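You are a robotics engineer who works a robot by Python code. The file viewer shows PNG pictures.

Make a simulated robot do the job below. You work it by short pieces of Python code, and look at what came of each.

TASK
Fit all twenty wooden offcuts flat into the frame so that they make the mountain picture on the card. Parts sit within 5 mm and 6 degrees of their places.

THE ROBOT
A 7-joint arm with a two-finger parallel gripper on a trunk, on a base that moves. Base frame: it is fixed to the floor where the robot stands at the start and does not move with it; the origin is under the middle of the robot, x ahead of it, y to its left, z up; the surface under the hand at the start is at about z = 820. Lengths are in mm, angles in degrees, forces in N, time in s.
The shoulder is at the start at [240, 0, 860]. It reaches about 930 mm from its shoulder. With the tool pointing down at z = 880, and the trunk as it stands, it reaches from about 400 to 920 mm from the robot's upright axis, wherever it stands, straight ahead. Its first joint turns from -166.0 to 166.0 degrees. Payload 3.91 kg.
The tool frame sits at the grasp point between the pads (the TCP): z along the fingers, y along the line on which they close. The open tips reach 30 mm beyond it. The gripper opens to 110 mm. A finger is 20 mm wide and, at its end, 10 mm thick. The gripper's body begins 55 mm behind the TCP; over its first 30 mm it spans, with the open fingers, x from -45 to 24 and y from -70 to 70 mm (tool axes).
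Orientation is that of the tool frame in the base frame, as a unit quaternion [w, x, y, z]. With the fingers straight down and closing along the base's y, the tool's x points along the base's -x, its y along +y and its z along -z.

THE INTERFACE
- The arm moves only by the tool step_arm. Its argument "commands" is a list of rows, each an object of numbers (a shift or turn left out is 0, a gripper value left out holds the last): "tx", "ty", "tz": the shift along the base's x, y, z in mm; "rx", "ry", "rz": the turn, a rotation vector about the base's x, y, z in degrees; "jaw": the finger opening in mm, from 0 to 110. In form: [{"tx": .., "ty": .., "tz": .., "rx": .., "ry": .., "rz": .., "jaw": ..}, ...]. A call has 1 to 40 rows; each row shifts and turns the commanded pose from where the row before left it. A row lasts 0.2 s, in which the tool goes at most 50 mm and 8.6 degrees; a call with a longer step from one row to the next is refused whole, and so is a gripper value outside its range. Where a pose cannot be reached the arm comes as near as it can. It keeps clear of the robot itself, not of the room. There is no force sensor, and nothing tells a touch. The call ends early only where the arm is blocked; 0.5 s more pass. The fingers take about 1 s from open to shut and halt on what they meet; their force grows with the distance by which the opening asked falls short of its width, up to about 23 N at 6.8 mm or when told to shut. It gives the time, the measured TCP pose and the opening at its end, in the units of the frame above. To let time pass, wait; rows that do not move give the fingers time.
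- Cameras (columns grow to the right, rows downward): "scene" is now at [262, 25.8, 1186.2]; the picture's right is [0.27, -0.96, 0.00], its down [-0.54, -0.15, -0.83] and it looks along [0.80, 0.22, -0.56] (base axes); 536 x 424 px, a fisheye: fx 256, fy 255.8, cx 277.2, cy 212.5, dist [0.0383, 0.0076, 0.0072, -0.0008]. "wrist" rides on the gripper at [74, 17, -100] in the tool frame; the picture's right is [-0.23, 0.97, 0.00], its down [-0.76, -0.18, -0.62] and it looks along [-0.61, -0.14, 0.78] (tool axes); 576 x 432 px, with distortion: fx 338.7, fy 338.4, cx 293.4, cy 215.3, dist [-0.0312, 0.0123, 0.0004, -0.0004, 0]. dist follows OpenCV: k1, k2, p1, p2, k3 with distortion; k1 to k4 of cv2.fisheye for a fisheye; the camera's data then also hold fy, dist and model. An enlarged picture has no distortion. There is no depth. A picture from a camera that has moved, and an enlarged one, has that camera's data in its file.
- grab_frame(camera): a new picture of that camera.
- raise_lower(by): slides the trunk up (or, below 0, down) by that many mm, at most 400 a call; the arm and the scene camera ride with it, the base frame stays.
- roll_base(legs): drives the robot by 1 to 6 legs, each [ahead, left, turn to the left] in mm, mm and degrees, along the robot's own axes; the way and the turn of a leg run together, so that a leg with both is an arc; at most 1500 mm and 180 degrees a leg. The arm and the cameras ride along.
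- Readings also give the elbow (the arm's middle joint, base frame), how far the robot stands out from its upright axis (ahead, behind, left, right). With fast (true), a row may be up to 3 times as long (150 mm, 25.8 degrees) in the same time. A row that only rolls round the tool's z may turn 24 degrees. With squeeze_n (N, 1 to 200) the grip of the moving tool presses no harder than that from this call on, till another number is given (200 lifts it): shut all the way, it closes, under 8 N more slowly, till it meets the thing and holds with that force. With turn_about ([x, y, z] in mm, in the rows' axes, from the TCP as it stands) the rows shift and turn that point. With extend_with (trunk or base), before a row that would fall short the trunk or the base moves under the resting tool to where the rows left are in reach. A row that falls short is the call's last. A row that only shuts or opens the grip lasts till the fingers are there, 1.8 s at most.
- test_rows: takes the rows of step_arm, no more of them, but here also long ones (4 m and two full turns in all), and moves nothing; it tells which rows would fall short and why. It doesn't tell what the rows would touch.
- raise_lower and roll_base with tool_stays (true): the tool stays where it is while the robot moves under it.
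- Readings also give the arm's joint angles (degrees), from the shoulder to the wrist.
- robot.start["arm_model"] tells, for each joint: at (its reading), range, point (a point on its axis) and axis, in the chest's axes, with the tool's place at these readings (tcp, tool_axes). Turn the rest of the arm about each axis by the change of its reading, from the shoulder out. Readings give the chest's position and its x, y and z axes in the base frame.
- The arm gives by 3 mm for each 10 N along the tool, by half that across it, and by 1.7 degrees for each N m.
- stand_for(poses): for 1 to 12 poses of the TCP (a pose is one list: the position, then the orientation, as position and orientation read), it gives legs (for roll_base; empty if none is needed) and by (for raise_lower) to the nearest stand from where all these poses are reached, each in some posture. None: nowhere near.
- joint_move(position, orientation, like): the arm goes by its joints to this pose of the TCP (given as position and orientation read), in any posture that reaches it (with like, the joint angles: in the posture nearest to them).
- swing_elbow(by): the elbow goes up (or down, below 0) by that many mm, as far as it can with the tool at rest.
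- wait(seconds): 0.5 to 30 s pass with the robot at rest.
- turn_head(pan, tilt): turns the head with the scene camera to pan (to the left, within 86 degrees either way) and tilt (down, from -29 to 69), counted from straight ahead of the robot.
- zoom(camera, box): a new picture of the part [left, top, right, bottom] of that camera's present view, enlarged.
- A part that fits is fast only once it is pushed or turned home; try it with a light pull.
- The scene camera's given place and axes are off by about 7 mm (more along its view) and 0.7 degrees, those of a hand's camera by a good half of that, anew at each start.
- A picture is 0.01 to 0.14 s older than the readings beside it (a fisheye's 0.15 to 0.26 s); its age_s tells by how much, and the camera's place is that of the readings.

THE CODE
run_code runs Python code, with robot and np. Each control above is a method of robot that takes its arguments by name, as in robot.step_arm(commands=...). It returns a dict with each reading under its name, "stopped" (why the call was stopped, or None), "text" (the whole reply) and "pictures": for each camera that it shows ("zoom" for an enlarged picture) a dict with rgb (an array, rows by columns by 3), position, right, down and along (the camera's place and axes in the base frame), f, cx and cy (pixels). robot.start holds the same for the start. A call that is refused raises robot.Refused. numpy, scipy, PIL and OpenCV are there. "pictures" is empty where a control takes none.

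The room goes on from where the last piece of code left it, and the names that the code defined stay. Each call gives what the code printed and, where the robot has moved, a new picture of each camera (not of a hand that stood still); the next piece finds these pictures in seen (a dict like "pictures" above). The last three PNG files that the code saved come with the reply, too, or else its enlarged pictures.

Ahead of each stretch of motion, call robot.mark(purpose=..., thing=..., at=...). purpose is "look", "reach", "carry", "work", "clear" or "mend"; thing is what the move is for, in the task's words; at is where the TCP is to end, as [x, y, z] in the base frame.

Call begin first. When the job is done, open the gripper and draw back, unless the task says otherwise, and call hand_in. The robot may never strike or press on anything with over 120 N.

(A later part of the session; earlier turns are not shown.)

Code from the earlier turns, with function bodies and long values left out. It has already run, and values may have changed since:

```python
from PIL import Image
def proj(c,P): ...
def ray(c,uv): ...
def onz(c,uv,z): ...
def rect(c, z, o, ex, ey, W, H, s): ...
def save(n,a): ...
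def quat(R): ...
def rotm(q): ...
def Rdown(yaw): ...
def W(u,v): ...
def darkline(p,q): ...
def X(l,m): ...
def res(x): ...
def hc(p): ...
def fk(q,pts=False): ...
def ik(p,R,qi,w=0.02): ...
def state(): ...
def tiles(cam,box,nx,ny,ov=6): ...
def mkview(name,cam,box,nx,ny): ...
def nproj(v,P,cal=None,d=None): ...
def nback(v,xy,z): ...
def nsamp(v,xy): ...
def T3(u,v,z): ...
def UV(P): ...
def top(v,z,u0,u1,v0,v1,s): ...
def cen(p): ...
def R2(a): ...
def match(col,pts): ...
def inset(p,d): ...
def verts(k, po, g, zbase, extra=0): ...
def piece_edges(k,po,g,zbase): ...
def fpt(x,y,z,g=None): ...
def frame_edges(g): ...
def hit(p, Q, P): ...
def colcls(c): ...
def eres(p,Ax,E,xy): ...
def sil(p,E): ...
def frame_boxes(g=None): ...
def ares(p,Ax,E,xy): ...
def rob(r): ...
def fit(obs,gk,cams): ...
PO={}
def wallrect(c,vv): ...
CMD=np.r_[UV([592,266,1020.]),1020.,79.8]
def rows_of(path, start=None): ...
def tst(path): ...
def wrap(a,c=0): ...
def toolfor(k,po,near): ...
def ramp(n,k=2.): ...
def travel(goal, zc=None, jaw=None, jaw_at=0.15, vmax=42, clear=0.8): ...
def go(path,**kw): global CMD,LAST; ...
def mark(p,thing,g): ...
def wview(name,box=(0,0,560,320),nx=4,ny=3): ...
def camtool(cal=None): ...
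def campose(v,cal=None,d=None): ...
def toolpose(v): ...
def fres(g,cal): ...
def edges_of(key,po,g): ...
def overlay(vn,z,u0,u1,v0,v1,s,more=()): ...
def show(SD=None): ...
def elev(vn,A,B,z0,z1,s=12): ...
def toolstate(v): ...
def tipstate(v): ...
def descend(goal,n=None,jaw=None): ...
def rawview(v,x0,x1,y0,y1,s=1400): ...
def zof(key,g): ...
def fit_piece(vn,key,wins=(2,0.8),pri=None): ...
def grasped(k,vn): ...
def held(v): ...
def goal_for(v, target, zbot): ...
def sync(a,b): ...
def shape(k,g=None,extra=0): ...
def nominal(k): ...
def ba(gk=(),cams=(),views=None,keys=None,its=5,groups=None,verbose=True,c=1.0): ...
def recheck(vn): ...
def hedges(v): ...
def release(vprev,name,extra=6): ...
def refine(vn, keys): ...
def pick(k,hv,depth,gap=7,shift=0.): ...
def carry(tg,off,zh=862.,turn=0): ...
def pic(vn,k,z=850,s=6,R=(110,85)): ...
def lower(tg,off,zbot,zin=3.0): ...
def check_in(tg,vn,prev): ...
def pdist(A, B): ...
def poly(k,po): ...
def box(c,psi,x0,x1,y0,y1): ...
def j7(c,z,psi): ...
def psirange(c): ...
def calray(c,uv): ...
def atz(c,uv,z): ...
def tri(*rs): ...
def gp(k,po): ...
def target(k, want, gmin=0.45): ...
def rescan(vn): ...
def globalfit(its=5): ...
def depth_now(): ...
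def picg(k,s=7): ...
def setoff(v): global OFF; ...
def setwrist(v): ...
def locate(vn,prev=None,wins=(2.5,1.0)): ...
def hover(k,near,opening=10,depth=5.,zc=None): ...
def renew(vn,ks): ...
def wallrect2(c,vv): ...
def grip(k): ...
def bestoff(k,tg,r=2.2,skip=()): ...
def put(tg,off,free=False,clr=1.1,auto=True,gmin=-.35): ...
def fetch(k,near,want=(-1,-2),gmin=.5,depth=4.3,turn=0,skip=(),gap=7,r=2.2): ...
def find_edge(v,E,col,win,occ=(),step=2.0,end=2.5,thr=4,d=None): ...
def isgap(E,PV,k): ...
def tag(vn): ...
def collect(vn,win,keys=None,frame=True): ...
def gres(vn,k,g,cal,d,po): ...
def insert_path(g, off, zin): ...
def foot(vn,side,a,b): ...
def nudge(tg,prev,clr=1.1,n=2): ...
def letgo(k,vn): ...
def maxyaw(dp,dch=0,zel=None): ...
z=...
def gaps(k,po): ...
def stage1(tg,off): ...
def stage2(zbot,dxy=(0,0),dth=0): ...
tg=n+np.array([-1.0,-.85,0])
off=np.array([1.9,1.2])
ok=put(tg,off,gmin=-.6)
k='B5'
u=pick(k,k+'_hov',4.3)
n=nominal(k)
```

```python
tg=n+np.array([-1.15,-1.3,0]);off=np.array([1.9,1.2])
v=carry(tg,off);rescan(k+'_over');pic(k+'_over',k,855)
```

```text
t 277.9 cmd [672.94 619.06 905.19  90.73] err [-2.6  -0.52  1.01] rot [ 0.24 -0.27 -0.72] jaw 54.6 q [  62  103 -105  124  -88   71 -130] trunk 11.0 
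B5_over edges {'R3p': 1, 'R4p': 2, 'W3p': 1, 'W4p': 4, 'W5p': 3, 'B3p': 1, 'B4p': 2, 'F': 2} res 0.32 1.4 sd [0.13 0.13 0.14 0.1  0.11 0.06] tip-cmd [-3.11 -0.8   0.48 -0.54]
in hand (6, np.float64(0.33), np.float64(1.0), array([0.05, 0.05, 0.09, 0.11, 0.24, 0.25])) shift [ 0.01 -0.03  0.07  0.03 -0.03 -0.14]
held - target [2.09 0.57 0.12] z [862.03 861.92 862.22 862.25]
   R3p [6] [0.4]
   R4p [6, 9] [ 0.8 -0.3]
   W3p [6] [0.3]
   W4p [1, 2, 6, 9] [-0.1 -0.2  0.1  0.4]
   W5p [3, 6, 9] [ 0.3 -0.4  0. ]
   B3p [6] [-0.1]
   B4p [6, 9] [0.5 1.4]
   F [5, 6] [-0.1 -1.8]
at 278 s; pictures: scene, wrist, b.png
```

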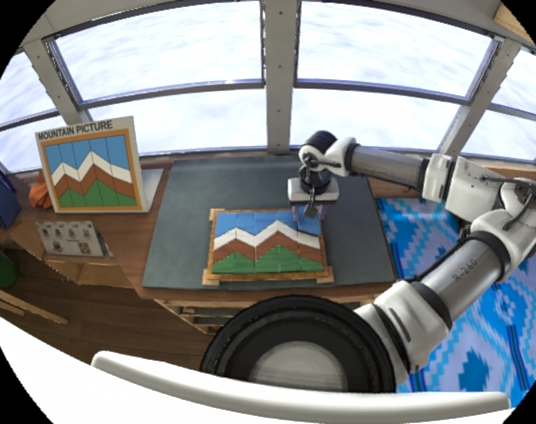

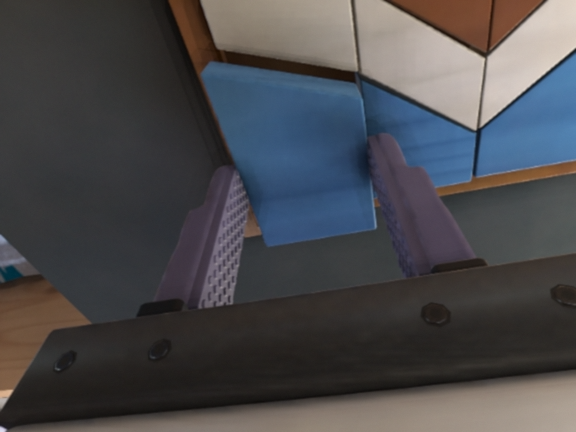

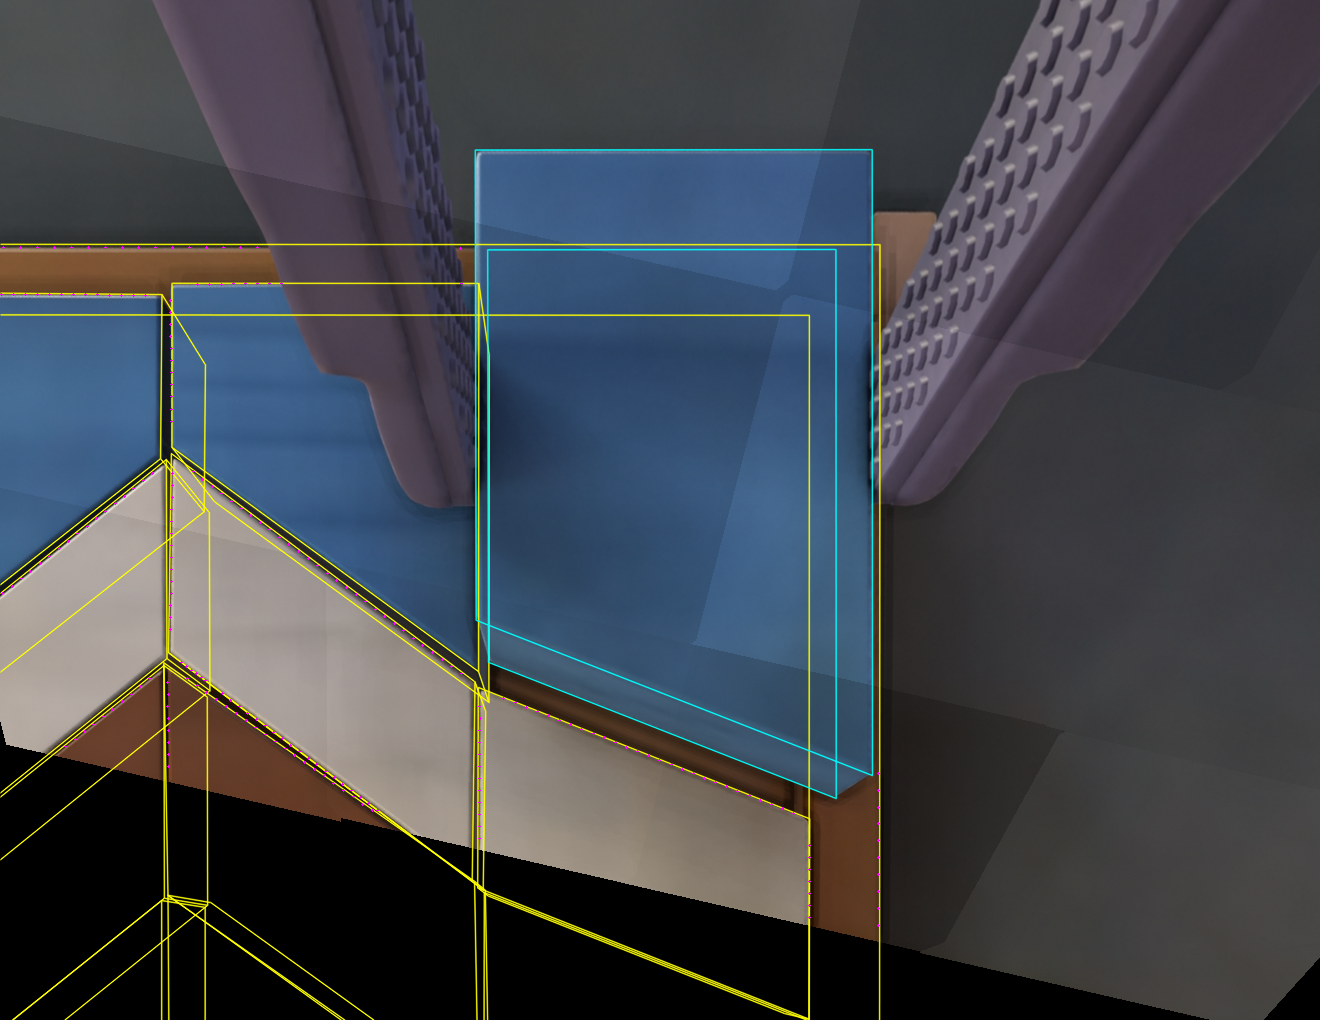

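```python
print(gp(k,tg),gp(k,tg+np.array([2.09,.57,.12])))
OVERWALL=True
ok=put(tg,off,gmin=-.6)
OVERWALL=False
print(ok)
```

```text
{'W4': 0.79, 'W5': 1.32, 'B4': 0.18, 'right': 1.7, 'far': 1.67} {'W4': 2.93, 'W5': 2.58, 'B4': 2.19, 'right': -0.49, 'far': 1.05}
t 280.2 cmd [670.85 618.5  885.83  90.61] err [-3.67 -1.9   0.87] rot [ 0.24 -0.27 -0.7 ] jaw 54.6 q [  61  101 -107  124  -90   70 -129] trunk 11.0 
B5_in edges {'R3p': 1, 'R4p': 2, 'W3p': 1, 'W4p': 4, 'W5p': 3, 'B3p': 1, 'B4p': 2, 'F': 2} res 0.29 1.8 sd [0.09 0.14 0.11 0.09 0.1  0.07] tip-cmd [-3.44 -0.83  0.41 -0.5 ]
in hand (4, np.float64(0.38), np.float64(0.9), array([0.16, 0.11, 0.11, 0.12, 0.28, 0.34])) shift [ 0.07 -0.06  0.05  0.03  0.02 -0.03]
held - target [-0.34 -0.03  0.04] above floor [4.71 4.58 4.91 4.96] tips over tops 1.03
{'W4': 0.56, 'W5': 1.15, 'B4': -0.18, 'right': 2.0, 'far': 1.69}
t 281.0 cmd [670.85 618.5  885.83  90.61] err [-3.69 -2.26  0.67] rot [ 0.24 -0.27 -0.7 ] jaw 61.5 q [  61  101 -107  124  -90   70 -129] trunk 11.0 
placed B5 (2, np.float64(0.0), np.float64(0.0), array([0.07, 0.1 , 0.11])) moved [ 0.   -0.13 -0.  ] from nominal [-1.49 -1.47  0.04]
   R4p [6, 9] [ 0.6 -0.4]
   W3p [6] [0.2]
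   W4p [1, 2, 6, 9] [ 0.3 -1.8 -0.1  0.3]
   W5p [3, 6, 9] [ 0.   0.4 -0.1]
   B3p [6] [-0.1]
   B4p [6, 9] [0.5 1.6]
   B5p [3, 6] [-0. -0.]
   F [5, 6] [ 0. -2.]
lies [-1.6  -2.04  0.02] {'W4': 0.34, 'W5': 0.46, 'B4': -0.28, 'right': 2.14, 'far': 2.41}
True
at 281 s; pictures: scene, wrist, b.png
```

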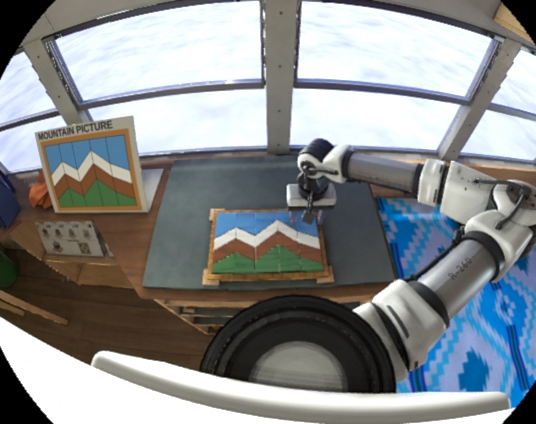

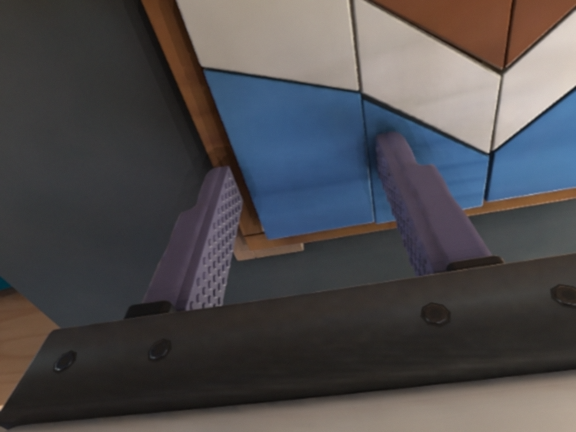

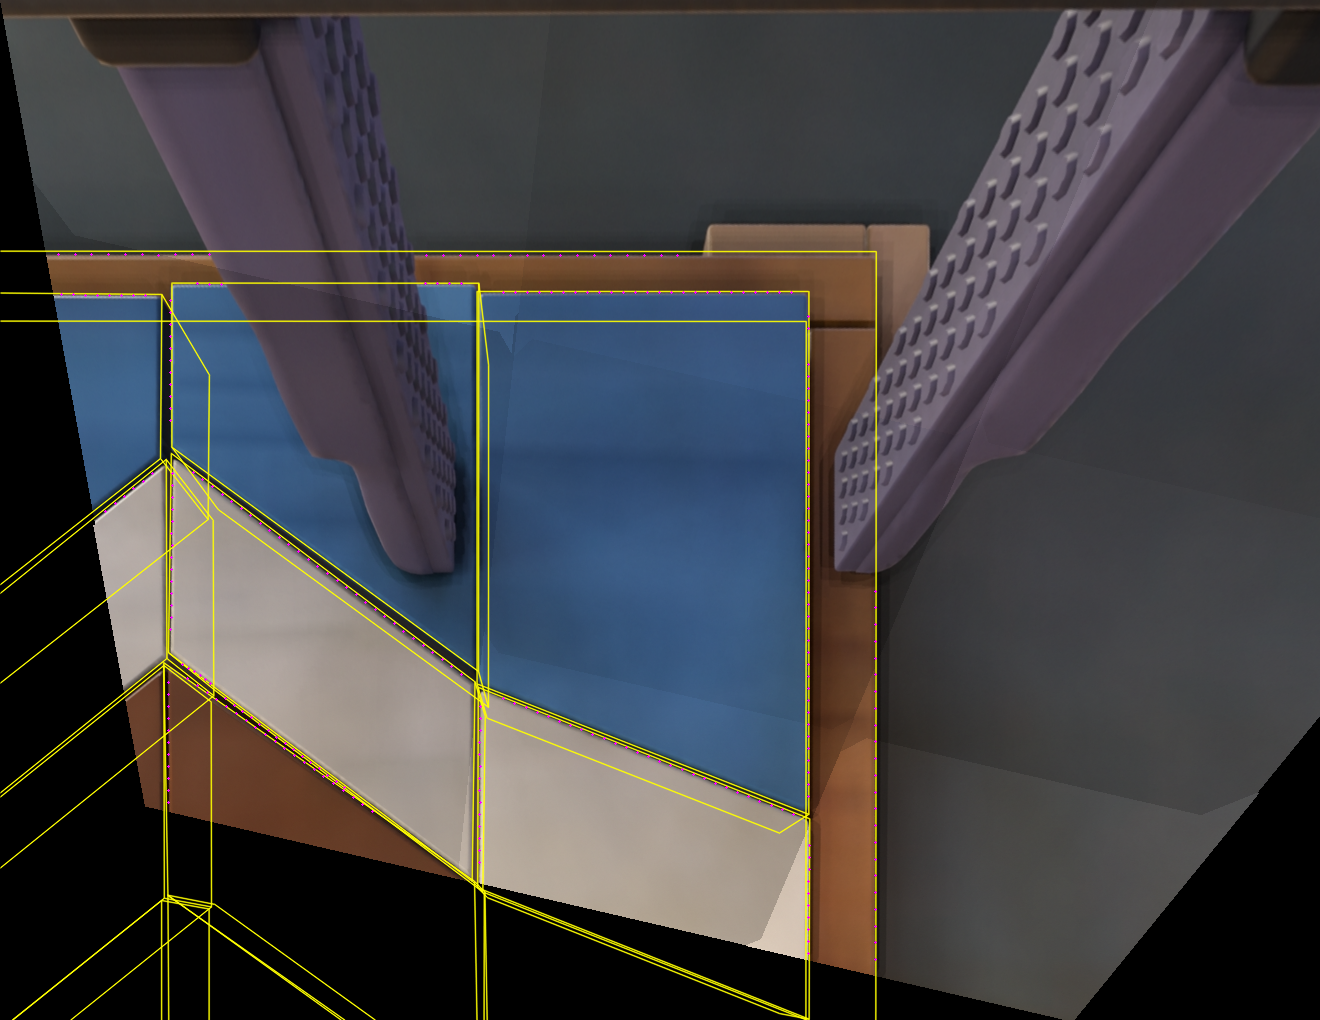

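```python
import inspect
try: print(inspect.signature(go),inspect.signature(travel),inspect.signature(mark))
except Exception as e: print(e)
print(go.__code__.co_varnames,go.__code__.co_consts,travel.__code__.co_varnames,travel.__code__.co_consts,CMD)
s_=mkview('sN0','scene',[200,190,340,290],2,1);s_['d']=np.zeros(6);collect('sN0',1.5);save('b.png',overlay('sN0',855,400,720,460,680,4.5))
```

```text
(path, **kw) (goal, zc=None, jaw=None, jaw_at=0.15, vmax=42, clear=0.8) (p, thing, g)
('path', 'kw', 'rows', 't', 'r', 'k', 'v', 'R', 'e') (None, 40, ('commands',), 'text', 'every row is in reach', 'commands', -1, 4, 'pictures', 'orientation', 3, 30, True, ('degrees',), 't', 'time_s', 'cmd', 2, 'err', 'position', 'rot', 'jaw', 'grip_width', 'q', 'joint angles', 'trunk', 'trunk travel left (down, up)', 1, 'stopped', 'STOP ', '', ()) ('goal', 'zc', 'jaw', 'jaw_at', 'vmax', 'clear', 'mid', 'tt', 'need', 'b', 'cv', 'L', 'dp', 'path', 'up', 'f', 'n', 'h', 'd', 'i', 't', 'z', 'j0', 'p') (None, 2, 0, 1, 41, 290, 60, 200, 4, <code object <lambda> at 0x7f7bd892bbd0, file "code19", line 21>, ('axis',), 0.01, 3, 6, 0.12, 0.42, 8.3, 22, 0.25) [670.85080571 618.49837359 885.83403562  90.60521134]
at 281 s; pictures: b.png
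```

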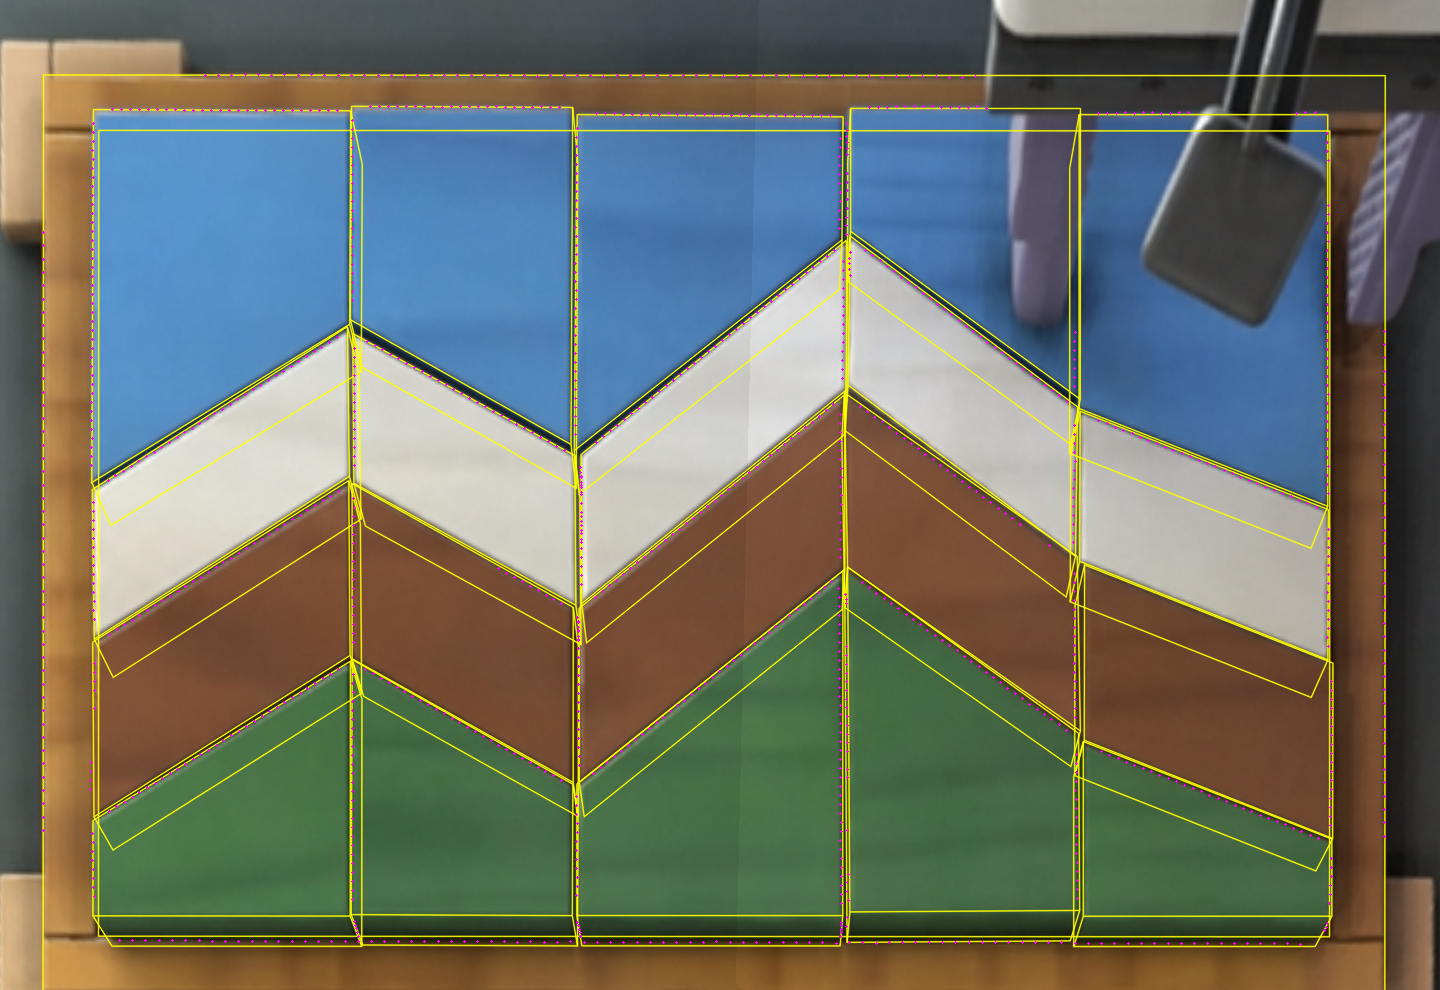

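```python
_go=go
def go(path,**kw):
    print(np.round(np.array(path,dtype=float),1))
goal=np.array([690,600,1010,CMD[3]])
try:
    travel(goal,zc=1010,jaw=80)
except Exception as e: print('E',e)
go=_go
print(CMD)
```

```text
[670.85080571 618.49837359 885.83403562  90.60521134]
at 281 s; pictures: none, as the robot has not moved
```

```python
P=travel(goal,zc=1010,jaw=80)
print(np.round(np.array(P,dtype=float),1))
```

```text
[[ 670.9  618.5  900.7   90.6    nan]
 [ 670.9  618.5  938.    90.6    nan]
 [ 670.9  618.5  985.2   90.6    nan]
 [ 674.7  614.8 1003.8   90.6   80. ]
 [ 686.2  603.7 1010.    90.6   80. ]
 [ 690.   600.  1010.    90.6   80. ]]
at 281 s; pictures: none, as the robot has not moved
```

```python
psi=CMD[3];u0,v0=CMD[0],CMD[1]
P=[[u0,v0,900,psi,np.nan],[u0,v0,932,psi,68],[u0+3,v0-2,970,psi,76],[u0+11,v0-9,1000,psi,80],[u0+16,v0-14,1010,psi,80]]
mark('clear','the finished mountain picture',P[-1][:3])
go([np.array(p,dtype=float) for p in P])
s_=mkview('sN','scene',[200,190,340,290],2,1);s_['d']=np.zeros(6);collect('sN',1.5);save('b.png',overlay('sN',855,400,720,460,680,4.5))
from PIL import Image
z=robot.zoom(camera='scene',box=[195,190,345,300])['pictures']['zoom']['rgb'];Image.fromarray(z).save('c.png')
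z=robot.zoom(camera='scene',box=[25,105,165,225])['pictures']['zoom']['rgb'];Image.fromarray(z).save('d.png')
```

```text
Traceback (most recent call last):
  File "code98", line 4, in <module>
    go([np.array(p,dtype=float) for p in P])
    ~~^^^^^^^^^^^^^^^^^^^^^^^^^^^^^^^^^^^^^^
  File "code19", line 40, in go
    t=robot.test_rows(commands=rows)['text']
      ~~~~~~~~~~~~~~~^^^^^^^^^^^^^^^
Refused: NaN is not a number from 0 to 110
at 281 s; pictures: none, as the robot has not moved
```

```python
print(CMD)
P=[[u0,v0,900,psi,None],[u0,v0,932,psi,68],[u0+3,v0-2,970,psi,76],[u0+11,v0-9,1000,psi,80],[u0+16,v0-14,1010,psi,80]]
mark('clear','the finished mountain picture',P[-1][:3])
go(P)
s_=mkview('sN','scene',[200,190,340,290],2,1);s_['d']=np.zeros(6);collect('sN',1.5);save('b.png',overlay('sN',855,400,720,460,680,4.5))
from PIL import Image
z=robot.zoom(camera='scene',box=[195,190,345,300])['pictures']['zoom']['rgb'];Image.fromarray(z).save('c.png')
z=robot.zoom(camera='scene',box=[25,105,165,225])['pictures']['zoom']['rgb'];Image.fromarray(z).save('d.png')
```

```text
[670.85080571 618.49837359 885.83403562  90.60521134]
t 282.7 cmd [ 686.85  604.5  1010.     90.61] err [-3.1  -1.19 -0.1 ] rot [-0.07 -0.36 -0.5 ] jaw 80.3 q [  69  108  -89  126  -75   80 -135] trunk 11.0
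at 283 s; pictures: scene, wrist, b.png, c.png, d.png
```

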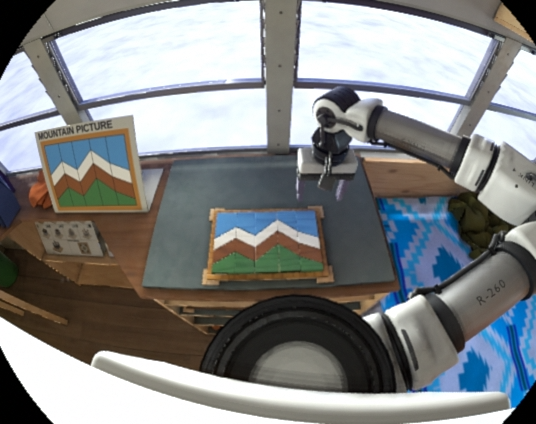

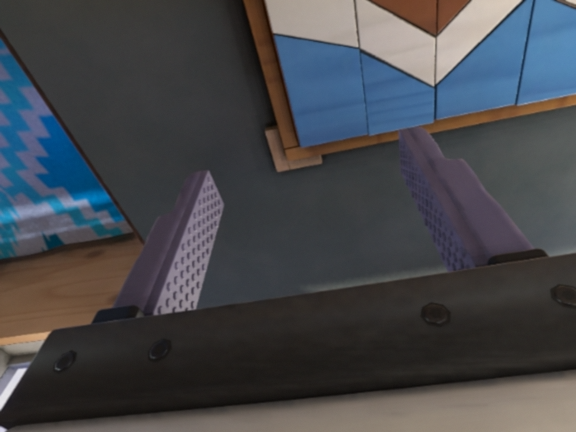

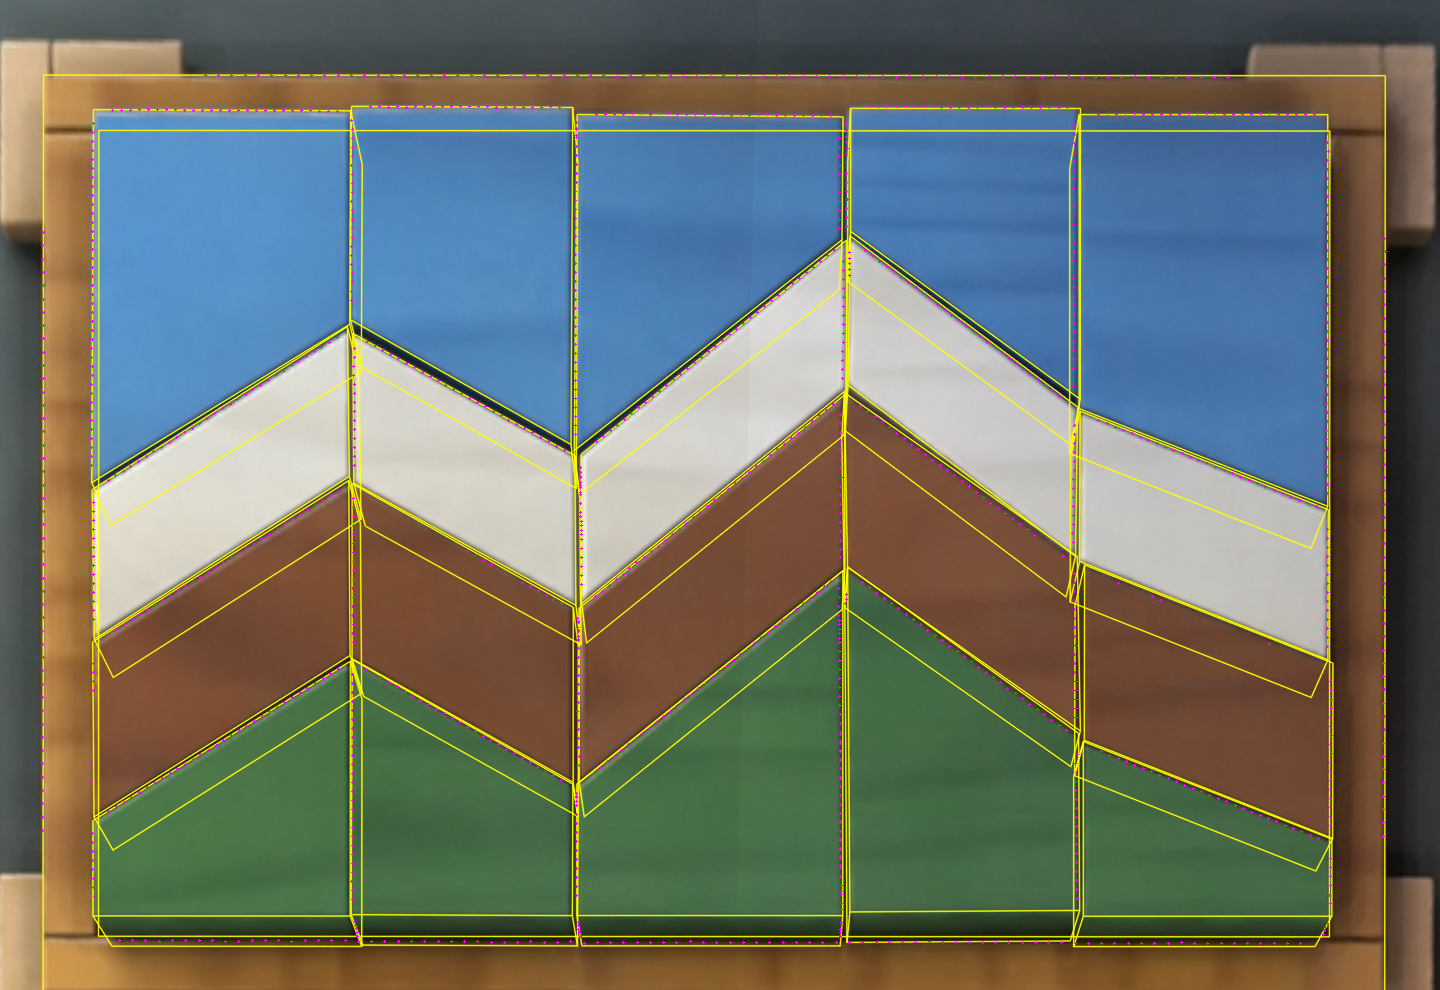

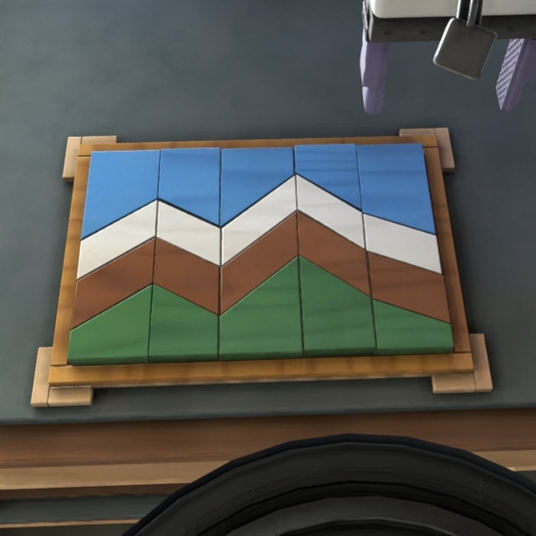

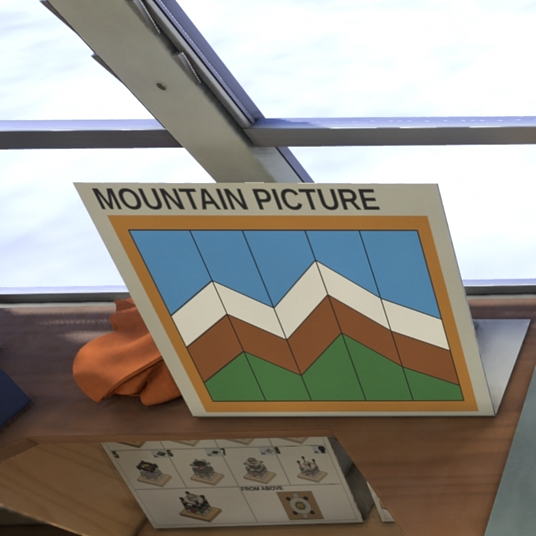

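```python
cands=[nm for nm,val in globals().items() if isinstance(val,dict) and 'B5p' in val]
print(cands)
for nm in cands:
    print(nm,type(globals()[nm]['B5p']),globals()[nm]['B5p'] if not isinstance(globals()[nm]['B5p'],dict) else list(globals()[nm]['B5p'].keys()))
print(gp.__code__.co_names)
```

```text
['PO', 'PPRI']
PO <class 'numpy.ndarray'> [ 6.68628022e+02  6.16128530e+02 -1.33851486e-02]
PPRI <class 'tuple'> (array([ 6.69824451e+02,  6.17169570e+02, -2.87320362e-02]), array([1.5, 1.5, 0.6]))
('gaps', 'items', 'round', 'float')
at 283 s; pictures: none, as the robot has not moved
```

```python
for r in 'GRWB':
    for i in range(1,6):
        kk=f'{r}{i}';key=[x for x in PO if x.startswith(kk+'p')][-1]
        d=PO[key][:3]-nominal(kk);d[2]=(d[2]+180)%360-180
        print(key,np.round(d,1),round(float(np.hypot(d[0],d[1])),1))
```

```text
G1p [ 0.2 -0.2 -0. ] 0.3
G2p [-0.6  0.  -0.2] 0.6
G3p [-0.8 -0.   0. ] 0.8
G4p2 [-0.5  0.9  0.4] 1.1
G5p [-0.6 -0.1  0. ] 0.6
R1p [ 0.1 -0.4  0.5] 0.4
R2p [-0.5 -0.9 -0. ] 1.1
R3p [-0.3 -1.1  0.1] 1.2
R4p [-0.9 -0.2  1.1] 0.9
R5p [-0.4 -1.1 -0.1] 1.2
W1p [-0.  -0.9  0.8] 0.9
W2p [-0.2 -1.9  0.4] 1.9
W3p [ 0.1 -1.4  0.2] 1.4
W4p [-0.8 -0.7 -0.8] 1.1
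W5p [-1.4 -1.5 -0.1] 2.1
B1p [ 0.1 -1.2 -0.2] 1.2
B2p [-0.8 -0.4 -0.3] 0.9
B3p [-1.  -2.3 -0.5] 2.5
B4p [-0.2 -0.7 -0. ] 0.7
B5p [-1.6 -2.   0. ] 2.6
at 283 s; pictures: none, as the robot has not moved
```

Request:
hand_in()

```text
Handed in.
```

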